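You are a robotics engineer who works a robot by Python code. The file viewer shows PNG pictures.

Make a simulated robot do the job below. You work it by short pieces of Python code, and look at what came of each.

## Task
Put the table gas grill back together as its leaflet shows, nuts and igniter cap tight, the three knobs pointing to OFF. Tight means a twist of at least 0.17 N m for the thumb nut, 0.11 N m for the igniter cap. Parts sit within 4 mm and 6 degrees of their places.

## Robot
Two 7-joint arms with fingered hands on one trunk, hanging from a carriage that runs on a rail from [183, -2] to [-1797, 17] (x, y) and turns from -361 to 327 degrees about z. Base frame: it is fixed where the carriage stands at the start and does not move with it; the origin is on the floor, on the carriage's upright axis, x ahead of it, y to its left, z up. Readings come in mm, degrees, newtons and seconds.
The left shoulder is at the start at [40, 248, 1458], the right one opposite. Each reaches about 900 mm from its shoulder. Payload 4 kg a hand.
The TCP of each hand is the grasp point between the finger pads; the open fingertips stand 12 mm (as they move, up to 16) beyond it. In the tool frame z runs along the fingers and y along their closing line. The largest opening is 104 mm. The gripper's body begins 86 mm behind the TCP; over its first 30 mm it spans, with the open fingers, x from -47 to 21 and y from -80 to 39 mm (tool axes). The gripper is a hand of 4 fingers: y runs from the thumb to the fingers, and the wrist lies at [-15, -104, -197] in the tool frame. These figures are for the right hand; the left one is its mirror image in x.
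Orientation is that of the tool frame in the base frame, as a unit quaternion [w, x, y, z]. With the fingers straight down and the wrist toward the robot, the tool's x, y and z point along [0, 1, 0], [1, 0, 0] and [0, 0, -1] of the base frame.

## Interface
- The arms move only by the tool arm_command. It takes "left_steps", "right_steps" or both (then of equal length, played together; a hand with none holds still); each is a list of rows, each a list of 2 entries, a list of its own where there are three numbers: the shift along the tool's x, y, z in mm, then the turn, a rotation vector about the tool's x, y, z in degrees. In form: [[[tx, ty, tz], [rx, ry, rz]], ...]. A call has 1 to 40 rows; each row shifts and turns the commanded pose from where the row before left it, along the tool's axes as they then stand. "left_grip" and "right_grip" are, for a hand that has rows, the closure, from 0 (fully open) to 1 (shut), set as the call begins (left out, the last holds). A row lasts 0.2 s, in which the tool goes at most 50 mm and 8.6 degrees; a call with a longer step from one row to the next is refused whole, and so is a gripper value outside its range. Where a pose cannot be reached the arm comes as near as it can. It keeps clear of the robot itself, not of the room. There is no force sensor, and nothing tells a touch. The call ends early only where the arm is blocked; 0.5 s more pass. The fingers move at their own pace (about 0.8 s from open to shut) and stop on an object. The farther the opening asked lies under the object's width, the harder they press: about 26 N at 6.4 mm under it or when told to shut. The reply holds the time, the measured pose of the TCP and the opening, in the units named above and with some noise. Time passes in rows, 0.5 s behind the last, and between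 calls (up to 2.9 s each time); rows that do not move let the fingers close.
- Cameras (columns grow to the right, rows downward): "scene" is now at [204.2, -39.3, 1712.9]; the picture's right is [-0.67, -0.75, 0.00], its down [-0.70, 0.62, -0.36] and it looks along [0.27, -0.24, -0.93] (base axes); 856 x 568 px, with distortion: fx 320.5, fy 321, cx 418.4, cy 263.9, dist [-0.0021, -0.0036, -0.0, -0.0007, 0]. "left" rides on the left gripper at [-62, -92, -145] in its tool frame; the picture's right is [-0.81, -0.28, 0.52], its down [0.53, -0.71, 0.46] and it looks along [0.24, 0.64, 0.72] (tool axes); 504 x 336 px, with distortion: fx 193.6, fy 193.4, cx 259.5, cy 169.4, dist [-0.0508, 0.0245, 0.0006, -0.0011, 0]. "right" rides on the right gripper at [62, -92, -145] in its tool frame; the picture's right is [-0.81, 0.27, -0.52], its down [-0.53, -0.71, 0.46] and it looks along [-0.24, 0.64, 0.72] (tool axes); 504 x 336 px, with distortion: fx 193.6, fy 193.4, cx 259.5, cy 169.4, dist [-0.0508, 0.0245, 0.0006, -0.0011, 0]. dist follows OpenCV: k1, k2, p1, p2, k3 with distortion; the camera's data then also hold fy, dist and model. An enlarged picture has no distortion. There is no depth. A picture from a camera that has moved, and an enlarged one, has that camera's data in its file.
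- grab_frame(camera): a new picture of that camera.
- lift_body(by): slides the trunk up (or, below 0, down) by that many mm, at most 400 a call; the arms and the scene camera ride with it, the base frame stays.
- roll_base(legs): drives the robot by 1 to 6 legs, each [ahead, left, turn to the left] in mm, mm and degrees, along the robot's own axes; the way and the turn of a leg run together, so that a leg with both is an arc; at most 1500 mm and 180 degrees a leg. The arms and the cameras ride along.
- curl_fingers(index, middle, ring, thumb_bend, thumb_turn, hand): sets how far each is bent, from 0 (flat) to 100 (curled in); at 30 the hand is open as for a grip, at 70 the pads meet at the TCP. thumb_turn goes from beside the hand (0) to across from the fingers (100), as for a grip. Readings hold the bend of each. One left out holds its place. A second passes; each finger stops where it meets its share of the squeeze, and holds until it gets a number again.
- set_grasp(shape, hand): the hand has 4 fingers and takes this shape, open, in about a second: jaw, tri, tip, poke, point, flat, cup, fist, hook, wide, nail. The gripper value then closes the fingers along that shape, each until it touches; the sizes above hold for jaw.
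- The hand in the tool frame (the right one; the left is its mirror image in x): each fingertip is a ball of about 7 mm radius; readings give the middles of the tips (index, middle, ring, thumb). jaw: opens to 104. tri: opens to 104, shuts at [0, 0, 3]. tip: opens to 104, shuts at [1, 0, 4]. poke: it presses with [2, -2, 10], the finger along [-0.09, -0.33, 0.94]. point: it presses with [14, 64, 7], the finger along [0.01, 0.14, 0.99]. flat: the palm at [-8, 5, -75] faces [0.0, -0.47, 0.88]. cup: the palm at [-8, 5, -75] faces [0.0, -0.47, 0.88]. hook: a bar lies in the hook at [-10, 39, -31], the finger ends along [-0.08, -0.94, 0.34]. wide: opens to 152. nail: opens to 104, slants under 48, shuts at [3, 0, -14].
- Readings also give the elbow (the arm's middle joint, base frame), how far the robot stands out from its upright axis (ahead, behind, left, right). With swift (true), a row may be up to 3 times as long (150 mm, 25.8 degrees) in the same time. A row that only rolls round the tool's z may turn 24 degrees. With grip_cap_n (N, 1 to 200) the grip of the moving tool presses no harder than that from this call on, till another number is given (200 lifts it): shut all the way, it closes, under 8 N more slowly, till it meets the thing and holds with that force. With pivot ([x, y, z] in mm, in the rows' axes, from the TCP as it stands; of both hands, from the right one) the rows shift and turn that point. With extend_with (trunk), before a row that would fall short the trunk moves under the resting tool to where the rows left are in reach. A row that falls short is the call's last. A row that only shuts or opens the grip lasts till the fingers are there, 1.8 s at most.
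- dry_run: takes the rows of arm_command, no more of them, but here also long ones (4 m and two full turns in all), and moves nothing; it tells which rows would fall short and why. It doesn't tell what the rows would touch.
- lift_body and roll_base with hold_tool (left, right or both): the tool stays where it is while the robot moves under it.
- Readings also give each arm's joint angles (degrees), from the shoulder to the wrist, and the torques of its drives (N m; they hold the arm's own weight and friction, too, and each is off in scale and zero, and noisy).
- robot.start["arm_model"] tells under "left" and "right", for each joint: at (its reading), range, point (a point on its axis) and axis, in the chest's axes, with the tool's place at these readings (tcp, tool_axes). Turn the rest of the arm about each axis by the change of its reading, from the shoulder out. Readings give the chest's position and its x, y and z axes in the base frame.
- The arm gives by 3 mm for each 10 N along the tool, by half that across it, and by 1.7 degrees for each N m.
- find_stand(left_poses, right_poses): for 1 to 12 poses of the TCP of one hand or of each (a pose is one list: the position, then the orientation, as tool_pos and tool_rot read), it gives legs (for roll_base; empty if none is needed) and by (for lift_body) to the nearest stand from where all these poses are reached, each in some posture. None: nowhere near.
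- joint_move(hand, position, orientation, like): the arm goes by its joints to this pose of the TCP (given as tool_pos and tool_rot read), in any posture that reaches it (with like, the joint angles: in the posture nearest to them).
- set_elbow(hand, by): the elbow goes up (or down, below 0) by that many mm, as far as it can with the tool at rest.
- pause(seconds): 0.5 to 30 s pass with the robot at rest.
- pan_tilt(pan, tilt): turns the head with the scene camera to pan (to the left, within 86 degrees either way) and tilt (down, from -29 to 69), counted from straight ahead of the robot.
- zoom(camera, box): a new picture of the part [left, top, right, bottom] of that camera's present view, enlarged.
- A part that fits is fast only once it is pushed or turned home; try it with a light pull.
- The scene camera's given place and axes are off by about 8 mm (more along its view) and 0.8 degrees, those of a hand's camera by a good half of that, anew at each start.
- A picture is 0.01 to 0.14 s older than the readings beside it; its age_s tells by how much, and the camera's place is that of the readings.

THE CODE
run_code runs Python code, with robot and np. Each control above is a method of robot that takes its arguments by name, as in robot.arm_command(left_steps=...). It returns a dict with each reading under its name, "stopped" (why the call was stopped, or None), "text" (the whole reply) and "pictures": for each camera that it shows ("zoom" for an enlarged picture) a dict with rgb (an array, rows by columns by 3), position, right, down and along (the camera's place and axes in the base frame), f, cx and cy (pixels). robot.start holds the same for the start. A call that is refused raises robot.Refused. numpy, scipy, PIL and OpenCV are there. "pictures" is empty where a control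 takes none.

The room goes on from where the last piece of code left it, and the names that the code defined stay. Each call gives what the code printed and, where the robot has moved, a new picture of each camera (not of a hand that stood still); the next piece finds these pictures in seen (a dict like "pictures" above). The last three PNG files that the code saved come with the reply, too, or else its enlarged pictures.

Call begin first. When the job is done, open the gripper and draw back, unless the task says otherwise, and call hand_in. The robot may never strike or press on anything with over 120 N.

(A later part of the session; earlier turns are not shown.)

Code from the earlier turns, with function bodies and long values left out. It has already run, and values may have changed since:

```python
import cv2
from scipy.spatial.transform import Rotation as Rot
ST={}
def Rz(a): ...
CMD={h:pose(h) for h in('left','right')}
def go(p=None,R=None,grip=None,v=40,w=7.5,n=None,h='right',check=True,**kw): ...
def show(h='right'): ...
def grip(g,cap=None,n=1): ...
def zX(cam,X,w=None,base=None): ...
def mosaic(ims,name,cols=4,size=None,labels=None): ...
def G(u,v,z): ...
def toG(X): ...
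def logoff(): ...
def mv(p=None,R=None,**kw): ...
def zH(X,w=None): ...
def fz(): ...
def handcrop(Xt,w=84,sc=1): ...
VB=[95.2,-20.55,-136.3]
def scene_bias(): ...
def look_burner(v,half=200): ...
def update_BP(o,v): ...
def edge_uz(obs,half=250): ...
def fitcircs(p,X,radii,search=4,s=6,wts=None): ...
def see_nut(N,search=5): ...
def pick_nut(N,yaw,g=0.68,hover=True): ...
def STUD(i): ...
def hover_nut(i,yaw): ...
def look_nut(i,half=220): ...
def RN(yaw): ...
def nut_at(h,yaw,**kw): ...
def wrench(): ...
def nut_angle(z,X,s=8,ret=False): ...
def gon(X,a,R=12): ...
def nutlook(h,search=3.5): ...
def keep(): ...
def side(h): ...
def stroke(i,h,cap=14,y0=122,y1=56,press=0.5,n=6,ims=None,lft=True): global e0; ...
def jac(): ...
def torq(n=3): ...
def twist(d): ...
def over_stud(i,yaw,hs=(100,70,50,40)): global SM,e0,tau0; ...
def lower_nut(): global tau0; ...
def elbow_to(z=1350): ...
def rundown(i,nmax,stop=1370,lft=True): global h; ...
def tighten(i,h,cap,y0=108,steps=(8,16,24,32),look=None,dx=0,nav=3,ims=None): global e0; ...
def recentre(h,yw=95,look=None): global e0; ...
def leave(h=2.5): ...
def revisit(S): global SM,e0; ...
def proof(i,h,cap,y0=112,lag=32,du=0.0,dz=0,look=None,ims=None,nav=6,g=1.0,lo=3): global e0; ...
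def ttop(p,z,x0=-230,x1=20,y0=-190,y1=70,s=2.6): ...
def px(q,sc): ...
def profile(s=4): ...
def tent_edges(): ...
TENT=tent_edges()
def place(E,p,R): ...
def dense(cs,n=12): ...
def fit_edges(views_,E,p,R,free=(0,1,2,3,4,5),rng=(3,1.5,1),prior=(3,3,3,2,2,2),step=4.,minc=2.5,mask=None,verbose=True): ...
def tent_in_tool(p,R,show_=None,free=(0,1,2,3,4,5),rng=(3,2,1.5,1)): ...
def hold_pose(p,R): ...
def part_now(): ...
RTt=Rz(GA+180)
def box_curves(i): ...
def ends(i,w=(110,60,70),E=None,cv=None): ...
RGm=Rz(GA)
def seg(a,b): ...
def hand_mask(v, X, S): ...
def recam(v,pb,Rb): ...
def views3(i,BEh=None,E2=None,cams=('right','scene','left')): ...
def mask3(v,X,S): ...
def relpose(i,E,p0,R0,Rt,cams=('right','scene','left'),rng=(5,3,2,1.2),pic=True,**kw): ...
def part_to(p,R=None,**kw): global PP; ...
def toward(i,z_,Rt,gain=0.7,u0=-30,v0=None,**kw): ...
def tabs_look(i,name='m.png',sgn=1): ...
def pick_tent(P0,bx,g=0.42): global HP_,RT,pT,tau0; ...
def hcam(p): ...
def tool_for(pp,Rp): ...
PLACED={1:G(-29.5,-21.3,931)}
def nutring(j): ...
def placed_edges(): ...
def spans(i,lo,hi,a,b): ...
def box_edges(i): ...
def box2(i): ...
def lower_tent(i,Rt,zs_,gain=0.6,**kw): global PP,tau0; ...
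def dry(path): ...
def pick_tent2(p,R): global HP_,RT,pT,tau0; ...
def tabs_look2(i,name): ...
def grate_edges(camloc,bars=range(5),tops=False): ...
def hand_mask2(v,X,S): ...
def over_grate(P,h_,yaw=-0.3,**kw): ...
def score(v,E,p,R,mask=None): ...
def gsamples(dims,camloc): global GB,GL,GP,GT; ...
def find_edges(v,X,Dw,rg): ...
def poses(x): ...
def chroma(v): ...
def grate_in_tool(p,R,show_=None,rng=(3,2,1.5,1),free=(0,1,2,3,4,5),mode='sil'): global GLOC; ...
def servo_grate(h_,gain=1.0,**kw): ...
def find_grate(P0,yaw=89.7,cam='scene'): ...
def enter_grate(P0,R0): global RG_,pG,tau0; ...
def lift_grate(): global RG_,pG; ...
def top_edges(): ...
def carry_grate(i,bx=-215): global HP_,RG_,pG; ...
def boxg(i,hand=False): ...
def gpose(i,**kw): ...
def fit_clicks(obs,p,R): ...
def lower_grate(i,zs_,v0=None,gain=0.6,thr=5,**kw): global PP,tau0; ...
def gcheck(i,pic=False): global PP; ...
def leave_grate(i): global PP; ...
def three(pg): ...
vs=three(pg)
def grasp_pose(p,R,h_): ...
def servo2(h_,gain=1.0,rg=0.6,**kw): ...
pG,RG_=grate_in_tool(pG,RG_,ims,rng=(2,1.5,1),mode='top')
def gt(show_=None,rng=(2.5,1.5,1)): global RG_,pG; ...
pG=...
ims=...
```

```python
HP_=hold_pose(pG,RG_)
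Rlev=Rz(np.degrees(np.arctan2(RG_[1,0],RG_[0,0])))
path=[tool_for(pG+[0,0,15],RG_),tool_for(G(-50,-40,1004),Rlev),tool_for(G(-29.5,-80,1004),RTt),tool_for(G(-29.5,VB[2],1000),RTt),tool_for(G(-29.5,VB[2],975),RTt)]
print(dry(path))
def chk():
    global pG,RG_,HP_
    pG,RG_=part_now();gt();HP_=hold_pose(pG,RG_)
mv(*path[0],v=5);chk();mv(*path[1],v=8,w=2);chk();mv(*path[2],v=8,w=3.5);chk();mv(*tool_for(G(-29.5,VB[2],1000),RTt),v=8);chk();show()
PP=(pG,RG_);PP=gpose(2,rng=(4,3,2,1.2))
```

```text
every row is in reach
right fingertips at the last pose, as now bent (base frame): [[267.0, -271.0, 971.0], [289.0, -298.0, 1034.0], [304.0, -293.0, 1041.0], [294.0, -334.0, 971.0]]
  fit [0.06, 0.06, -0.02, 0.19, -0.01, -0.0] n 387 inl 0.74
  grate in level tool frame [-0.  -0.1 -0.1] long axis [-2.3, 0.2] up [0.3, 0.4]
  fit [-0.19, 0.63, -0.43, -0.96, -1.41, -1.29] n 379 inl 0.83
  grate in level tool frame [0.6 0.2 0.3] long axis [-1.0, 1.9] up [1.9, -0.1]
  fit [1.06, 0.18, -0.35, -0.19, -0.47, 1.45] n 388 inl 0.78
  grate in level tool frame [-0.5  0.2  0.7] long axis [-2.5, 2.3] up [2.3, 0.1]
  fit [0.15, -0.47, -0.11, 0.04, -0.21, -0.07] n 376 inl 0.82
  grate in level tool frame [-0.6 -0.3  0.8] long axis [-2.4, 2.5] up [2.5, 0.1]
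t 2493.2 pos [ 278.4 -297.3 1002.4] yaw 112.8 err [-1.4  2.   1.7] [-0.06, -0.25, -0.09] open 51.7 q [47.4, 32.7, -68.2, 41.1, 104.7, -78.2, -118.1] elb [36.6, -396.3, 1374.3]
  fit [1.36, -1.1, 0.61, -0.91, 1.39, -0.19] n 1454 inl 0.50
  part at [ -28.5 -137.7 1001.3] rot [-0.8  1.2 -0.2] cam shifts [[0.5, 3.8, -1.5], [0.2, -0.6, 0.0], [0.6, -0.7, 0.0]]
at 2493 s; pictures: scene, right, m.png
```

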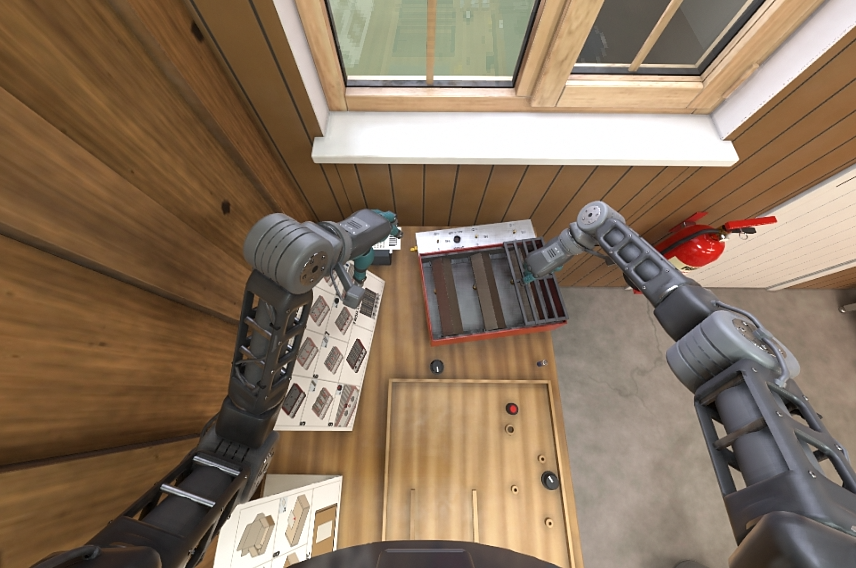

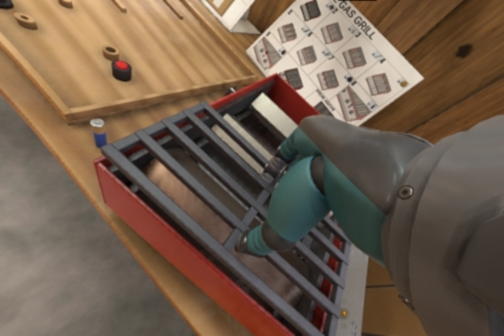

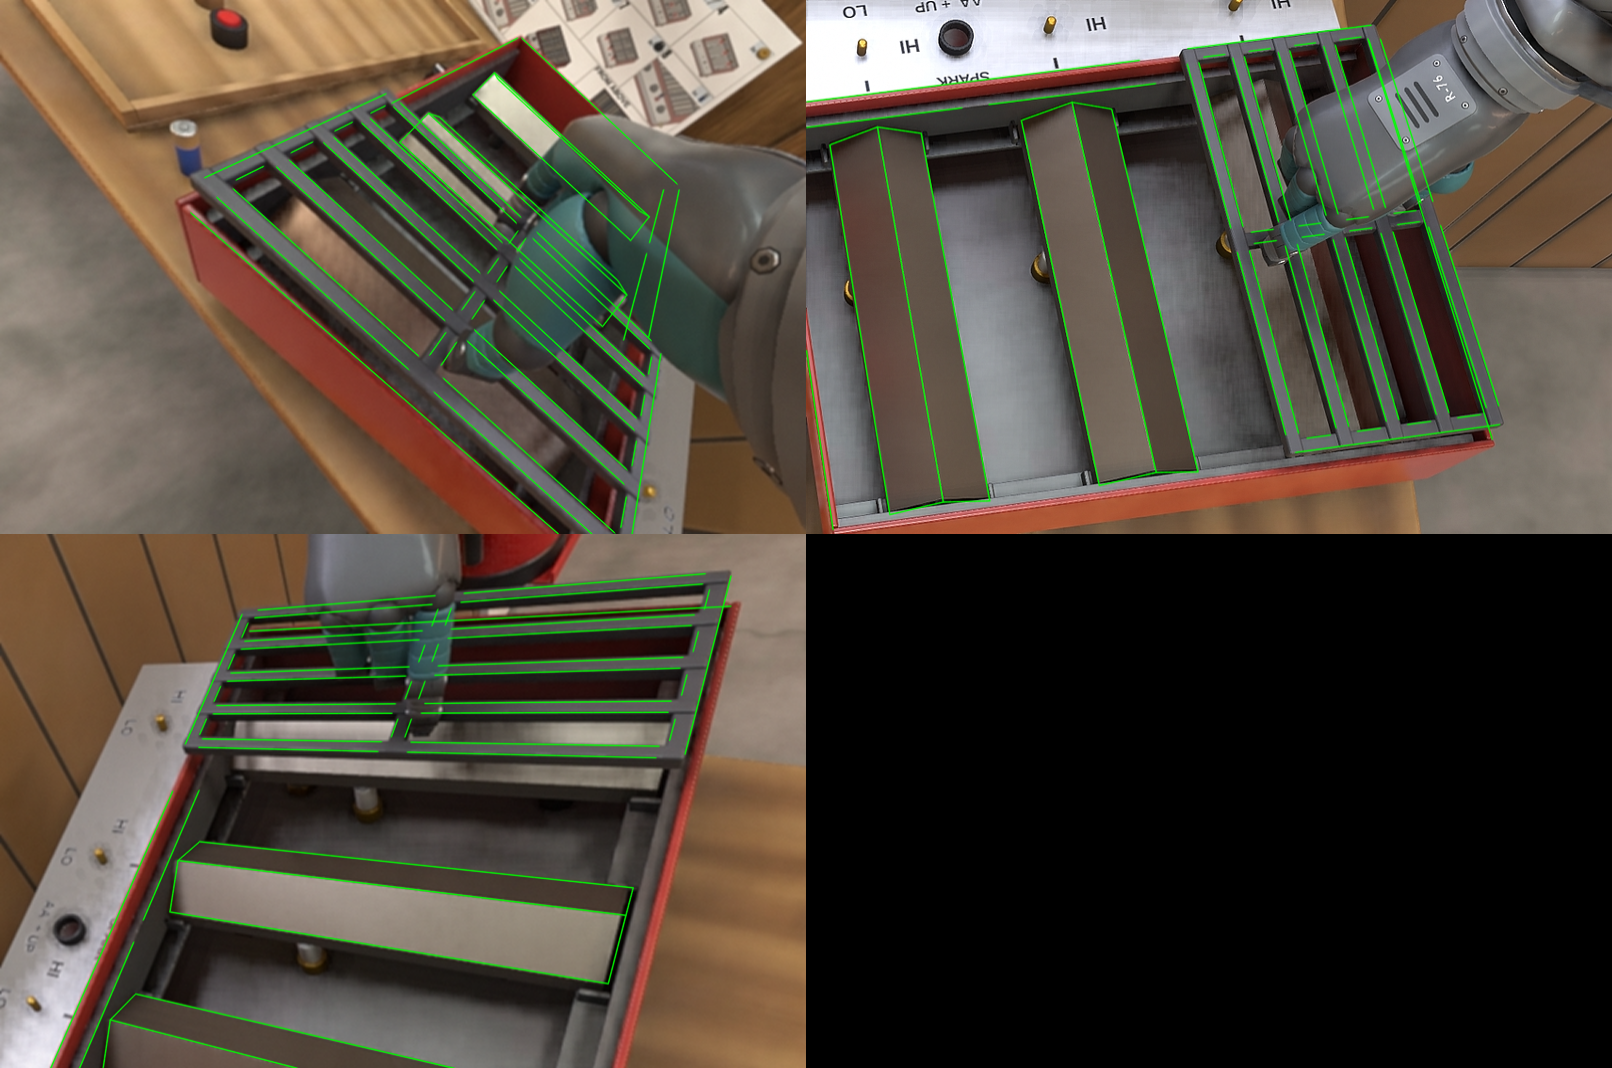

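```python
grip(1.0,cap=21)
for j in range(3):
    p_,R_=fit_edges([vs[0],vs[1]],TENT,PLACED[j],RGm,prior=(5,5,5,2,2,2),rng=(3,2,1.2));print(j,toG(p_),np.degrees(Rot.from_matrix(RGm.T@R_).as_rotvec()))
tau0=torq(1)
ok=lower_grate(2,[992,988],v0=VB[2]+1.0,gain=0.8);print(ok);chk()
```

```text
fit [1.71, -0.54, -0.64, -0.09, 0.11, 0.3] n 327 inl 0.75
0 [-28.4  94.4 930.4] [-0.1  0.1  0.3]
  fit [1.93, -0.47, 0.06, -0.72, 0.32, -0.02] n 357 inl 0.75
1 [-28.  -22.2 931.1] [-0.7  0.4 -0. ]
  fit [-1.6, -0.72, 2.29, -0.48, 0.3, -0.11] n 361 inl 0.84
2 [ -31.  -137.1  933.3] [-0.4  0.4 -0.1]
z 992 force [-0.7  0.2  0.4]
  fit [-1.09, -0.46, 0.84, -0.35, 0.56, -0.08] n 1477 inl 0.64
  part at [ -30.5 -136.1  992.8] rot [-0.4  0.9 -0.1] cam shifts [[-0.6, 3.5, -1.5], [0.2, -0.6, 0.0], [0.7, -0.5, 0.0]]
z 988 force [0.1 0.2 0.8]
  fit [0.29, 0.02, -1.37, 0.85, -1.39, 0.6] n 1479 inl 0.64
  part at [ -29.5 -135.5  986.6] rot [ 0.6 -1.3  0.6] cam shifts [[-0.6, 3.2, -2.2], [0.3, -0.7, 0.0], [0.6, -0.7, 0.0]]
True
  fit [-1.6, -0.55, -1.82, 0.6, -0.69, 0.06] n 395 inl 0.80
  grate in level tool frame [ 1.  -0.7  2.6] long axis [-2.5, 3.3] up [3.3, -0.4]
at 2497 s; pictures: scene, right, m.png
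```

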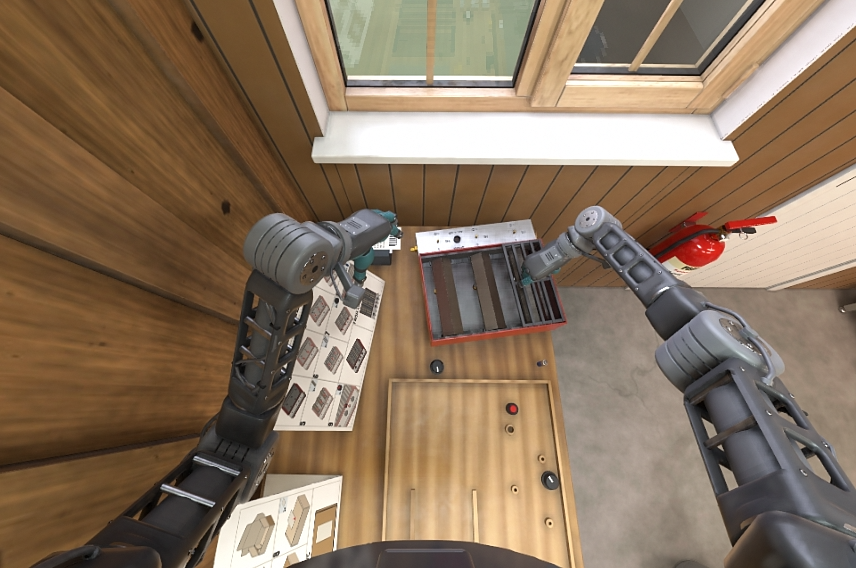

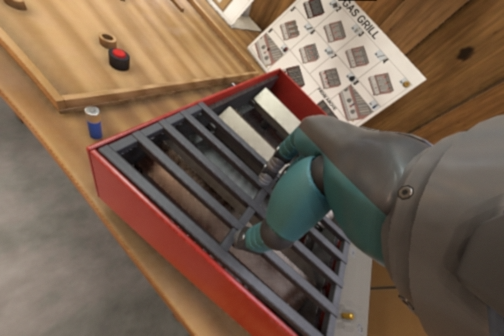

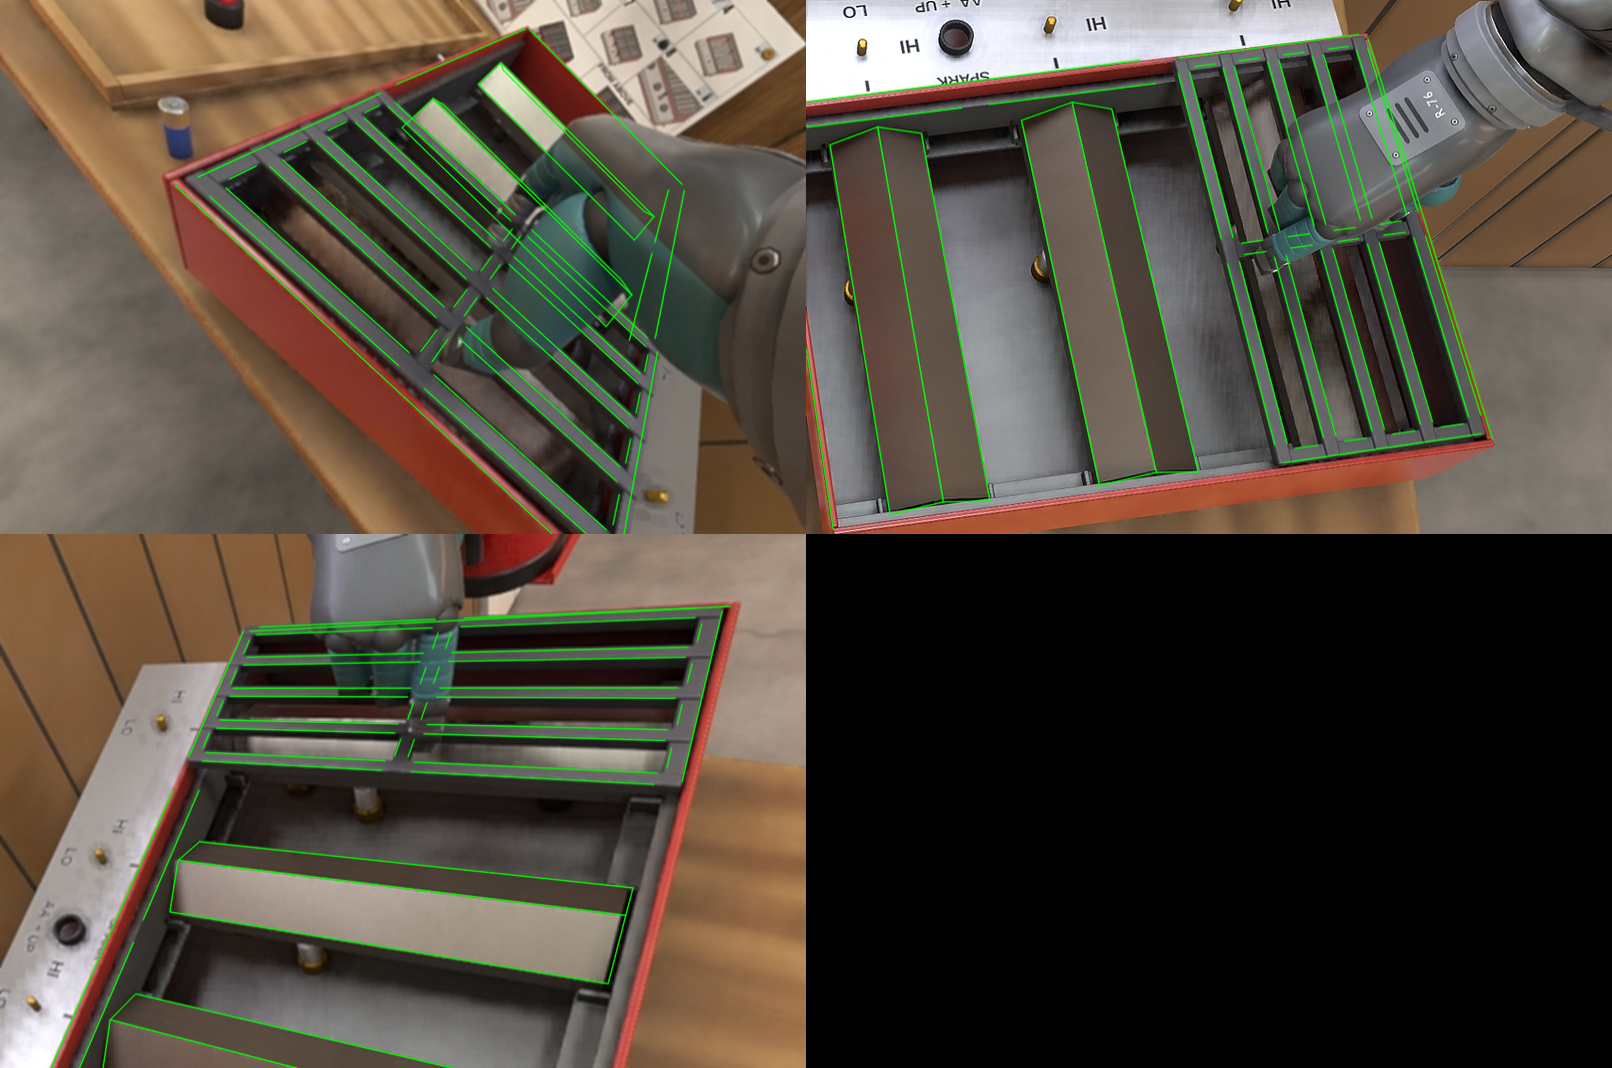

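```python
ok=lower_grate(2,[983,979.5,976.5],v0=VB[2]+0.5,gain=0.6);print(ok);chk()
```

```text
z 983 force [-0.5  0.2  3. ]
  fit [0.41, 0.38, -0.24, 0.56, -2.55, 0.45] n 1464 inl 0.69
  part at [ -29.1 -135.4  982.8] rot [ 0.4 -3.1  0.7] cam shifts [[-0.5, 3.4, -2.1], [0.4, -0.7, 0.0], [0.8, -0.5, 0.0]]
z 979.5 force [-0.2  0.3  6.7]
  fit [0.4, -0.18, 2.29, 0.22, -1.05, -0.03] n 1369 inl 0.66
  part at [ -29.  -135.9  981.8] rot [ 0.2 -2.3  0.2] cam shifts [[-1.2, 4.1, -4.7], [0.3, -0.7, 0.0], [0.5, -0.6, 0.0]]
  fit [0.29, 0.31, 0.73, 0.09, -0.62, 0.26] n 1437 inl 0.70
  part at [ -28.7 -135.6  982.5] rot [ 0.3 -3.   0.5] cam shifts [[-1.2, 4.1, -4.6], [0.3, -0.7, 0.0], [0.5, -0.6, 0.0]]
False
  fit [0.12, -1.8, 1.36, -1.36, -0.35, 0.73] n 267 inl 0.56
  grate in level tool frame [ 1.1 -2.5  1.3] long axis [-3.2, 3.5] up [3.5, 0.9]
at 2498 s; pictures: scene, right, m.png
```

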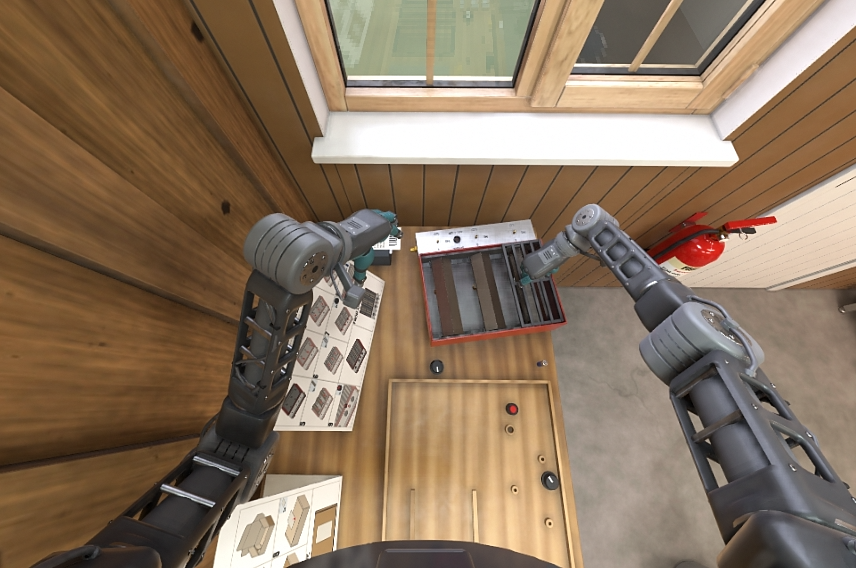

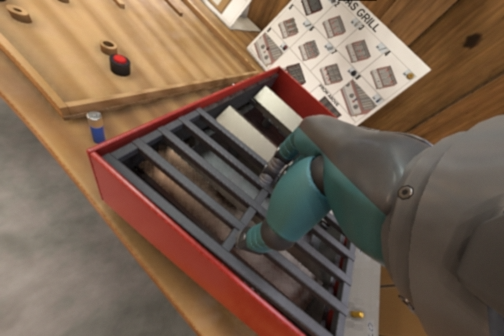

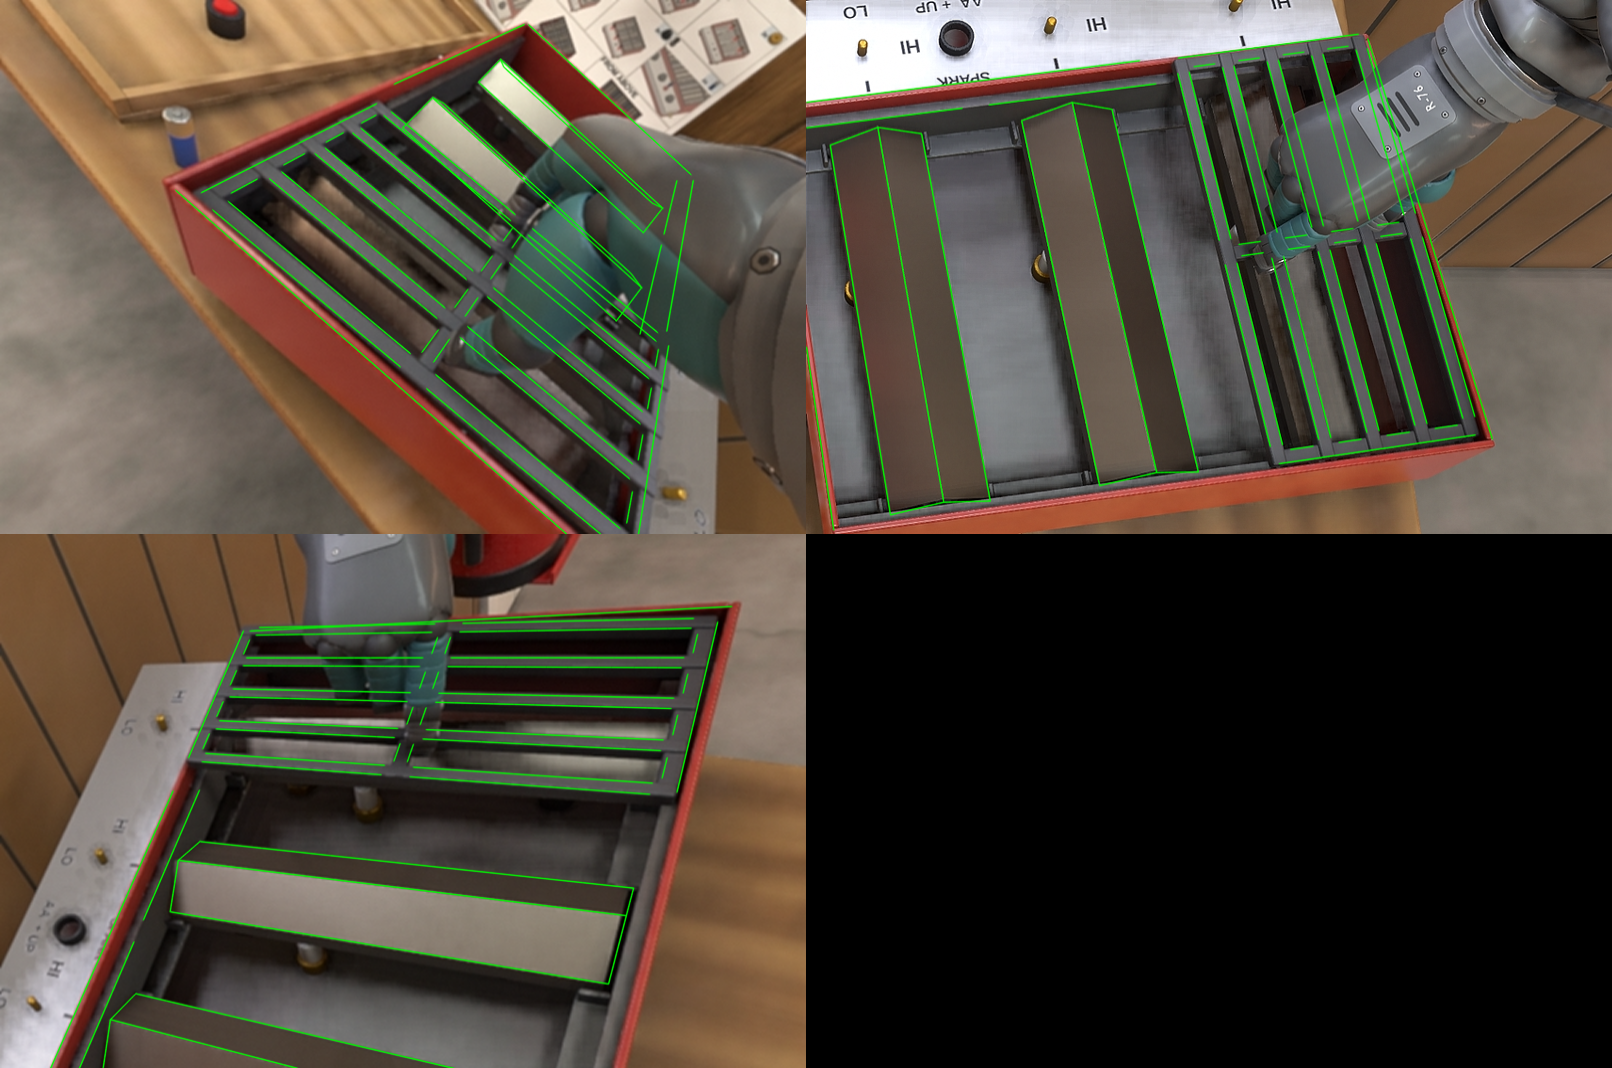

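```python
U_=RGm[:,0];V_=RGm[:,1]
def nudge(d,rot=None,pic=False,i=2):
    global PP
    p0,R0=PP;R=R0 if rot is None else RGm@Rot.from_rotvec(np.radians(rot)).as_matrix()@RGm.T@R0
    pc,Rc=CMD['right'];D=R@R0.T;go(p0+RGm@np.array(d,float)+D@(pc-p0),D@Rc,v=2);logoff();print('force',RGm.T@fz());PP=gpose(i,pic=pic,rng=(3,2,1.2))
for k in range(3):
    nudge([-1,0,0],pic=True)
    if toG(PP[0])[2]<980.5: break
```

```text
force [-1.8  2.1 11.5]
  fit [0.09, 0.3, 0.97, 0.09, -0.96, 0.37] n 1458 inl 0.62
  part at [ -28.9 -135.6  982.8] rot [ 0.2 -3.3  0.6] cam shifts [[-1.7, 3.4, -3.9], [0.2, -0.8, 0.0], [0.8, -0.6, 0.0]]
force [ 1.9  1.6 10.7]
  fit [-1.18, -0.1, -0.47, 0.07, -0.07, 0.04] n 1430 inl 0.65
  part at [ -30.1 -135.5  982.3] rot [ 0.3 -3.4  0.7] cam shifts [[-1.7, 3.1, -3.2], [0.4, -0.8, 0.0], [0.1, 1.3, 0.0]]
force [ 2.9  2.1 10.1]
  fit [-0.17, -0.05, -0.0, 0.01, -0.01, -0.01] n 1425 inl 0.68
  part at [ -30.3 -135.5  982.3] rot [ 0.3 -3.4  0.7] cam shifts [[-2.0, 3.3, -2.7], [0.1, -0.7, 0.0], [-0.0, 1.3, 0.0]]
at 2499 s; pictures: scene, m.png
```

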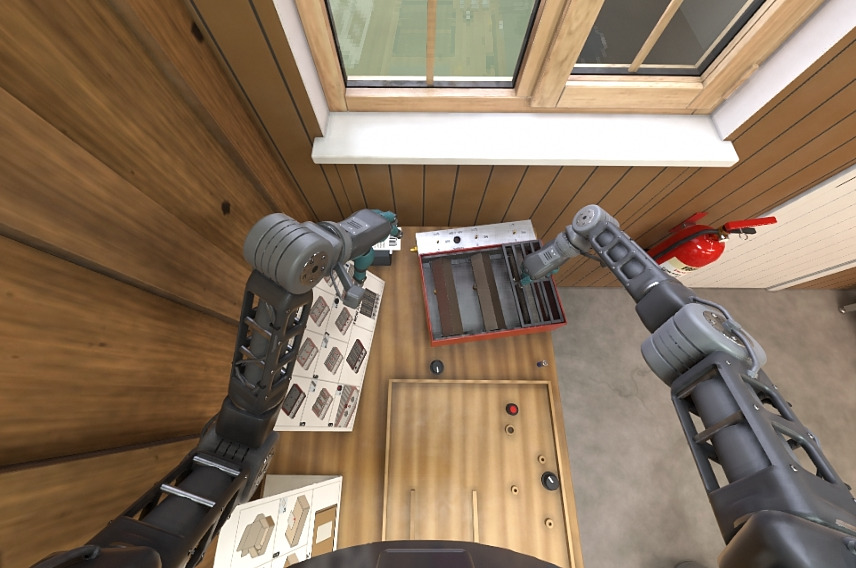

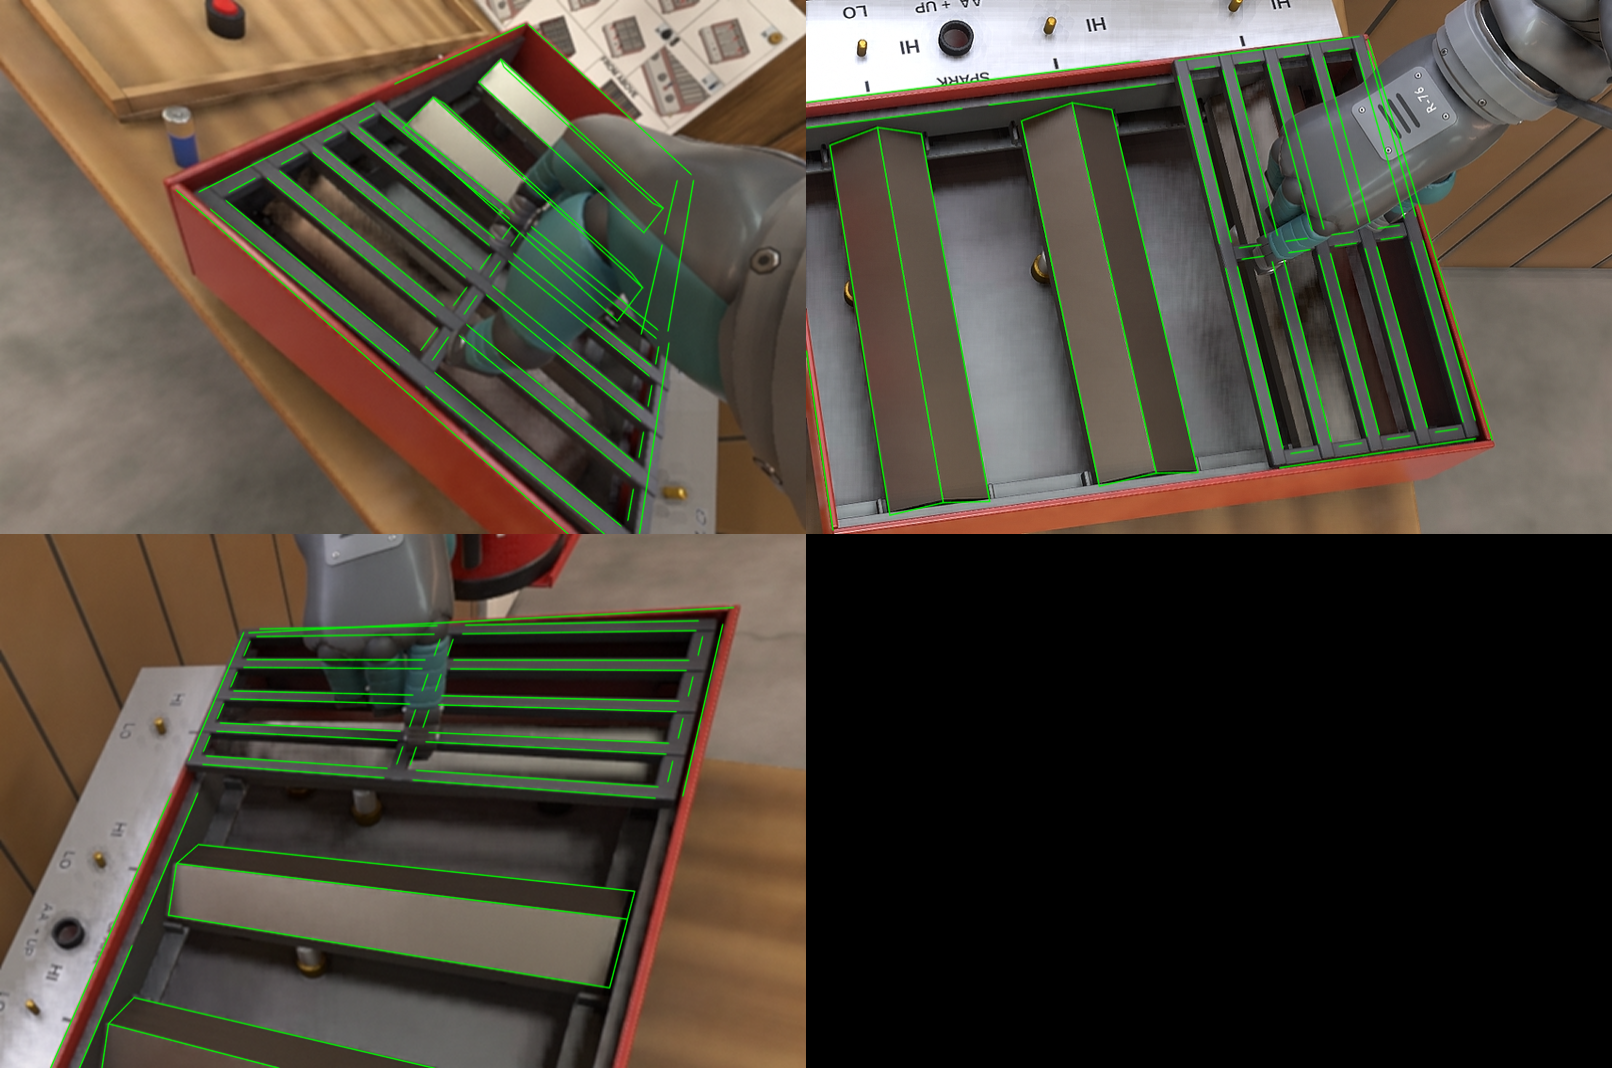

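```python
ims=[cv2.resize(zX('left',G(88,-85,980),45)['rgb'],(806,534)),cv2.resize(zX('left',G(-148,-85,975),45)['rgb'],(806,534)),cv2.resize(zX('scene',G(85,-130,980),60)['rgb'],(806,534)),cv2.resize(zH(G(-148,-170,975),84)['rgb'],(806,534))]
mosaic(ims,'m.png',2)
```

```text
at 2499 s; pictures: m.png
```

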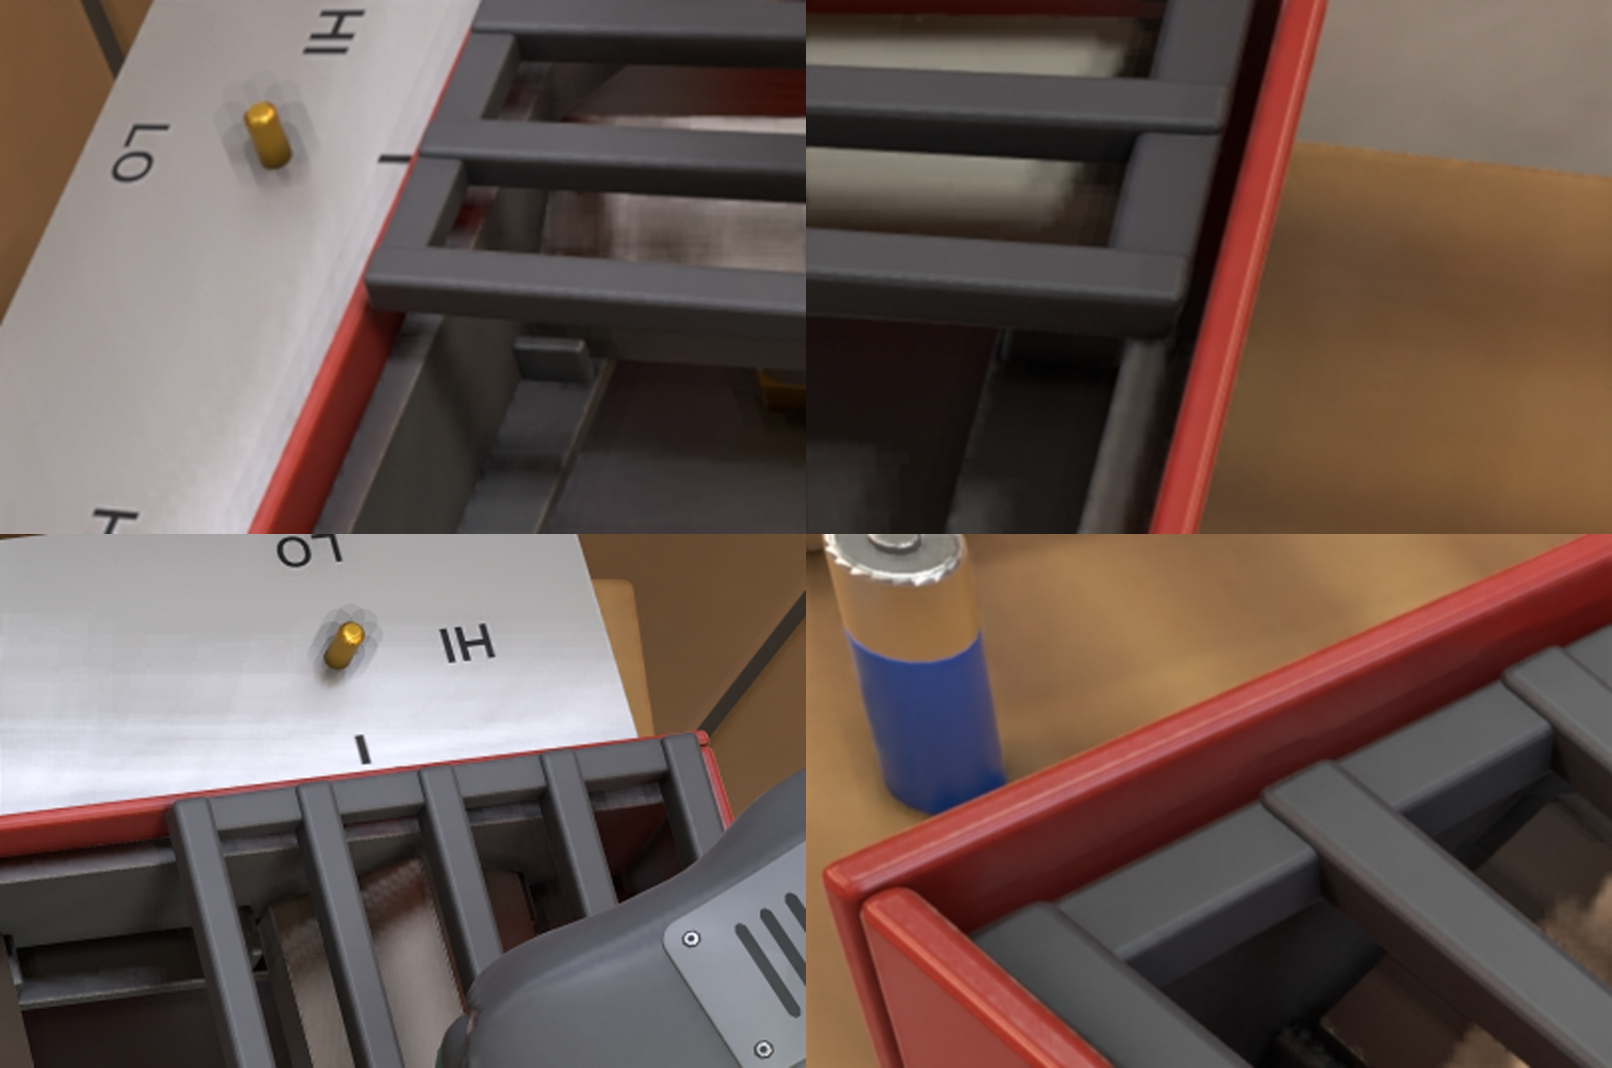

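```python
nudge([-1,0,1],rot=[0,0,-0.4]);
for k in range(3):
    nudge([-0.8,0,0],pic=False)
    if toG(PP[0])[2]<981: break
ims=[cv2.resize(zX('left',G(88,-85,980),45)['rgb'],(806,534)),cv2.resize(zX('left',G(-148,-85,975),45)['rgb'],(806,534)),cv2.resize(zX('scene',G(85,-130,980),60)['rgb'],(806,534)),cv2.resize(zH(G(-148,-170,975),84)['rgb'],(806,534))]
mosaic(ims,'m.png',2)
```

```text
force [ 5.1 -0.6  0.1]
  fit [-0.39, -0.57, -1.49, -0.4, 1.27, -0.39] n 1285 inl 0.58
  part at [ -30.7 -136.   980.8] rot [ 0.  -2.1  0.3] cam shifts [[10.4, -9.0, 12.5], [0.3, -0.8, 0.0], [-0.0, 1.3, 0.0]]
force [ 6.  -1.  -0.3]
  fit [-0.41, -0.55, -0.98, 0.21, 0.63, -0.2] n 1419 inl 0.68
  part at [ -31.2 -136.5  979.8] rot [ 0.3 -1.5  0.1] cam shifts [[-0.3, 4.4, -1.4], [0.3, -0.8, 0.0], [0.1, 1.4, 0.0]]
at 2501 s; pictures: scene, m.png
```

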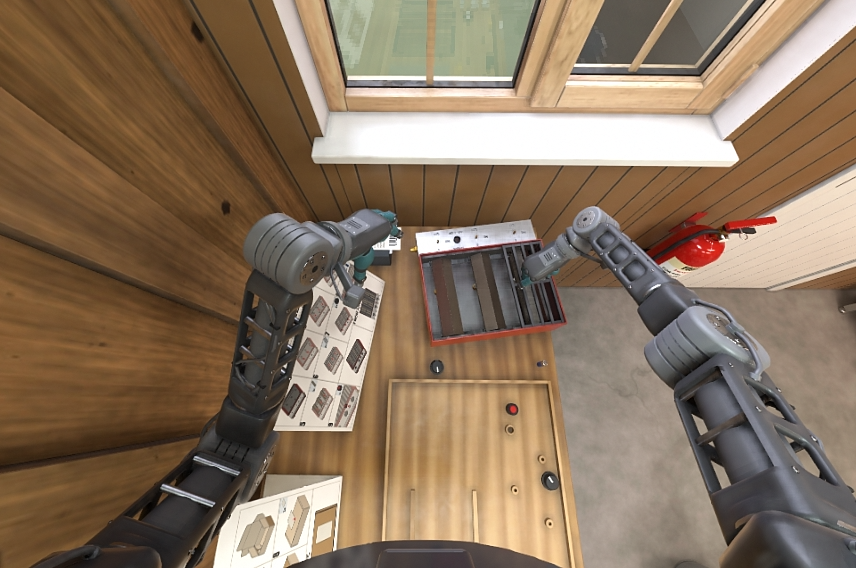

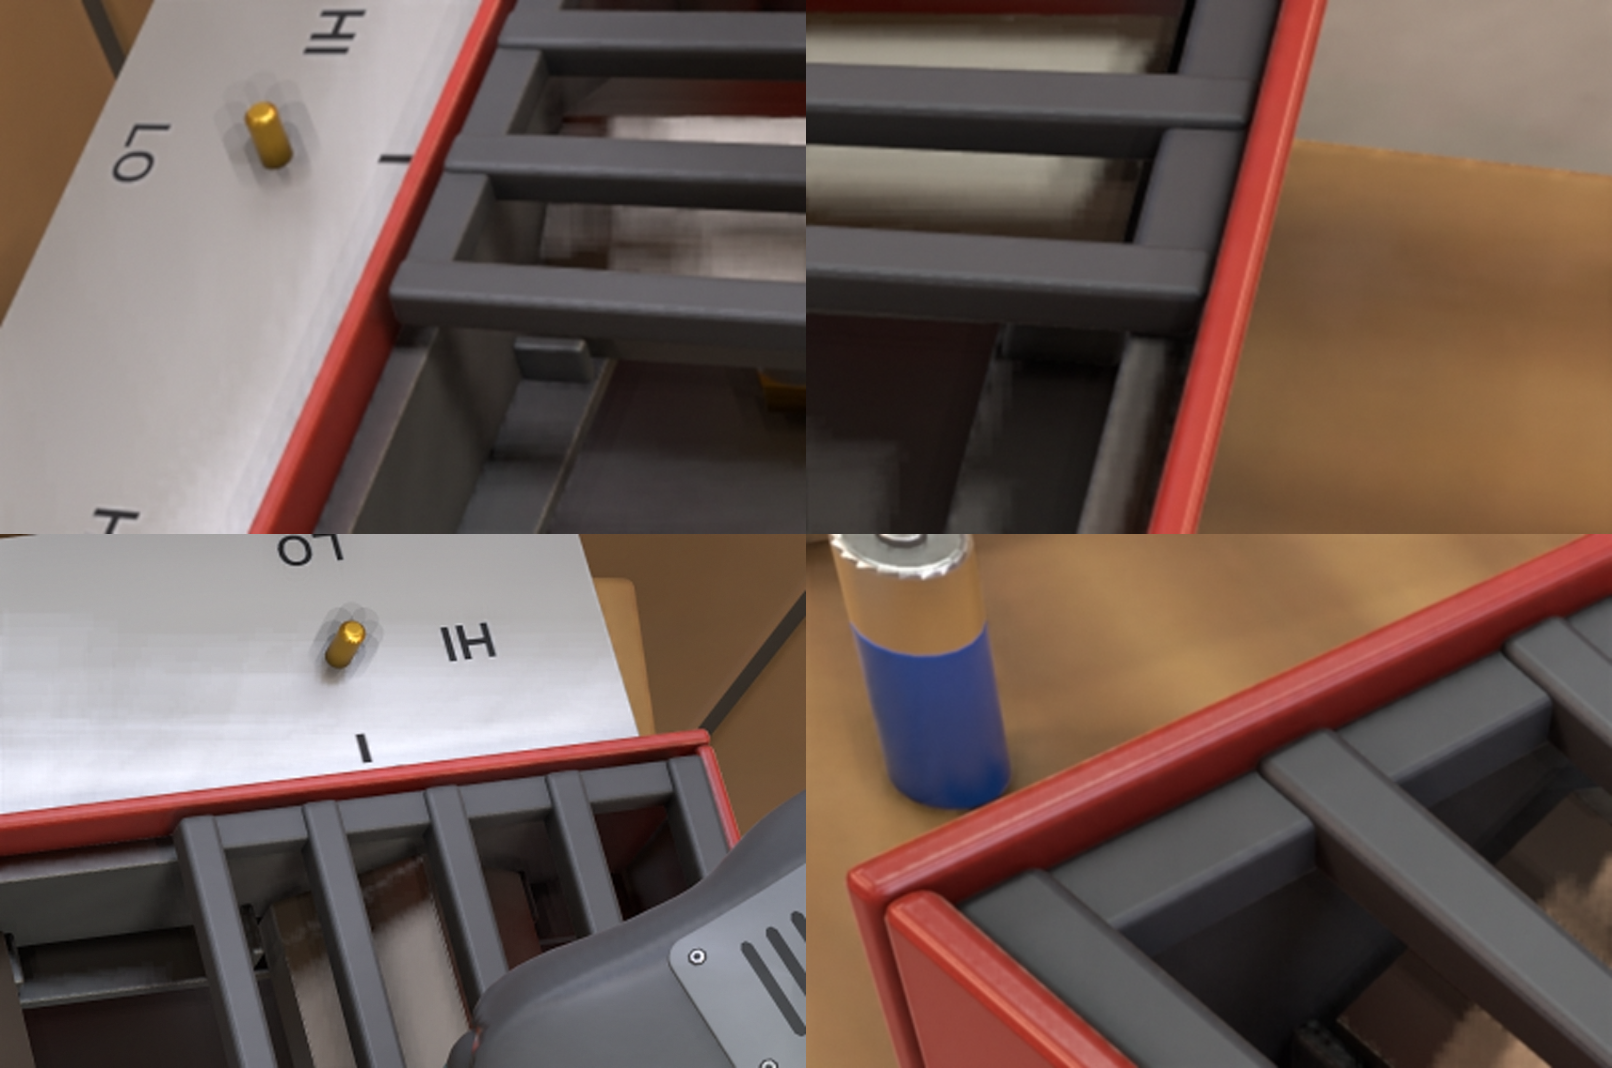

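```python
nudge([1.0,0,-1.5],rot=[0,0.8,0]);nudge([0.5,0,-1.5],rot=[0,0.5,0]);nudge([0,0,-1.2],pic=True);pG,RG_=PP;gt()
```

```text
force [ 6.3 -0.7 -0.5]
  fit [0.7, 0.07, -1.6, -0.06, 0.53, 0.04] n 1416 inl 0.65
  part at [ -30.5 -136.5  978.2] rot [ 0.4 -0.9  0.1] cam shifts [[0.5, 3.9, -1.7], [0.3, -0.7, 0.0], [-0.4, 1.3, 0.0]]
force [ 4.7  0.1 -0. ]
  fit [-0.18, -0.63, -2.15, -0.29, 0.84, -0.18] n 1477 inl 0.62
  part at [ -30.8 -137.1  976.1] rot [ 0.2 -0.1 -0.1] cam shifts [[-1.8, 1.4, 1.2], [0.2, -0.7, 0.0], [0.0, 1.4, 0.0]]
force [ 5.3 -0.8 -0.3]
  fit [-0.12, 0.3, -0.79, -0.07, 0.37, 0.19] n 1483 inl 0.59
  part at [ -30.8 -136.8  975.3] rot [0.2 0.3 0.1] cam shifts [[-2.4, 0.4, 0.6], [0.2, -0.6, 0.0], [-0.1, 1.5, 0.0]]
  fit [-1.16, 1.37, -0.93, 0.77, -1.36, -0.31] n 389 inl 0.72
  grate in level tool frame [-0.5 -0.1  2.9] long axis [-3.0, 5.6] up [5.6, -0.9]
at 2502 s; pictures: scene, right, m.png
```

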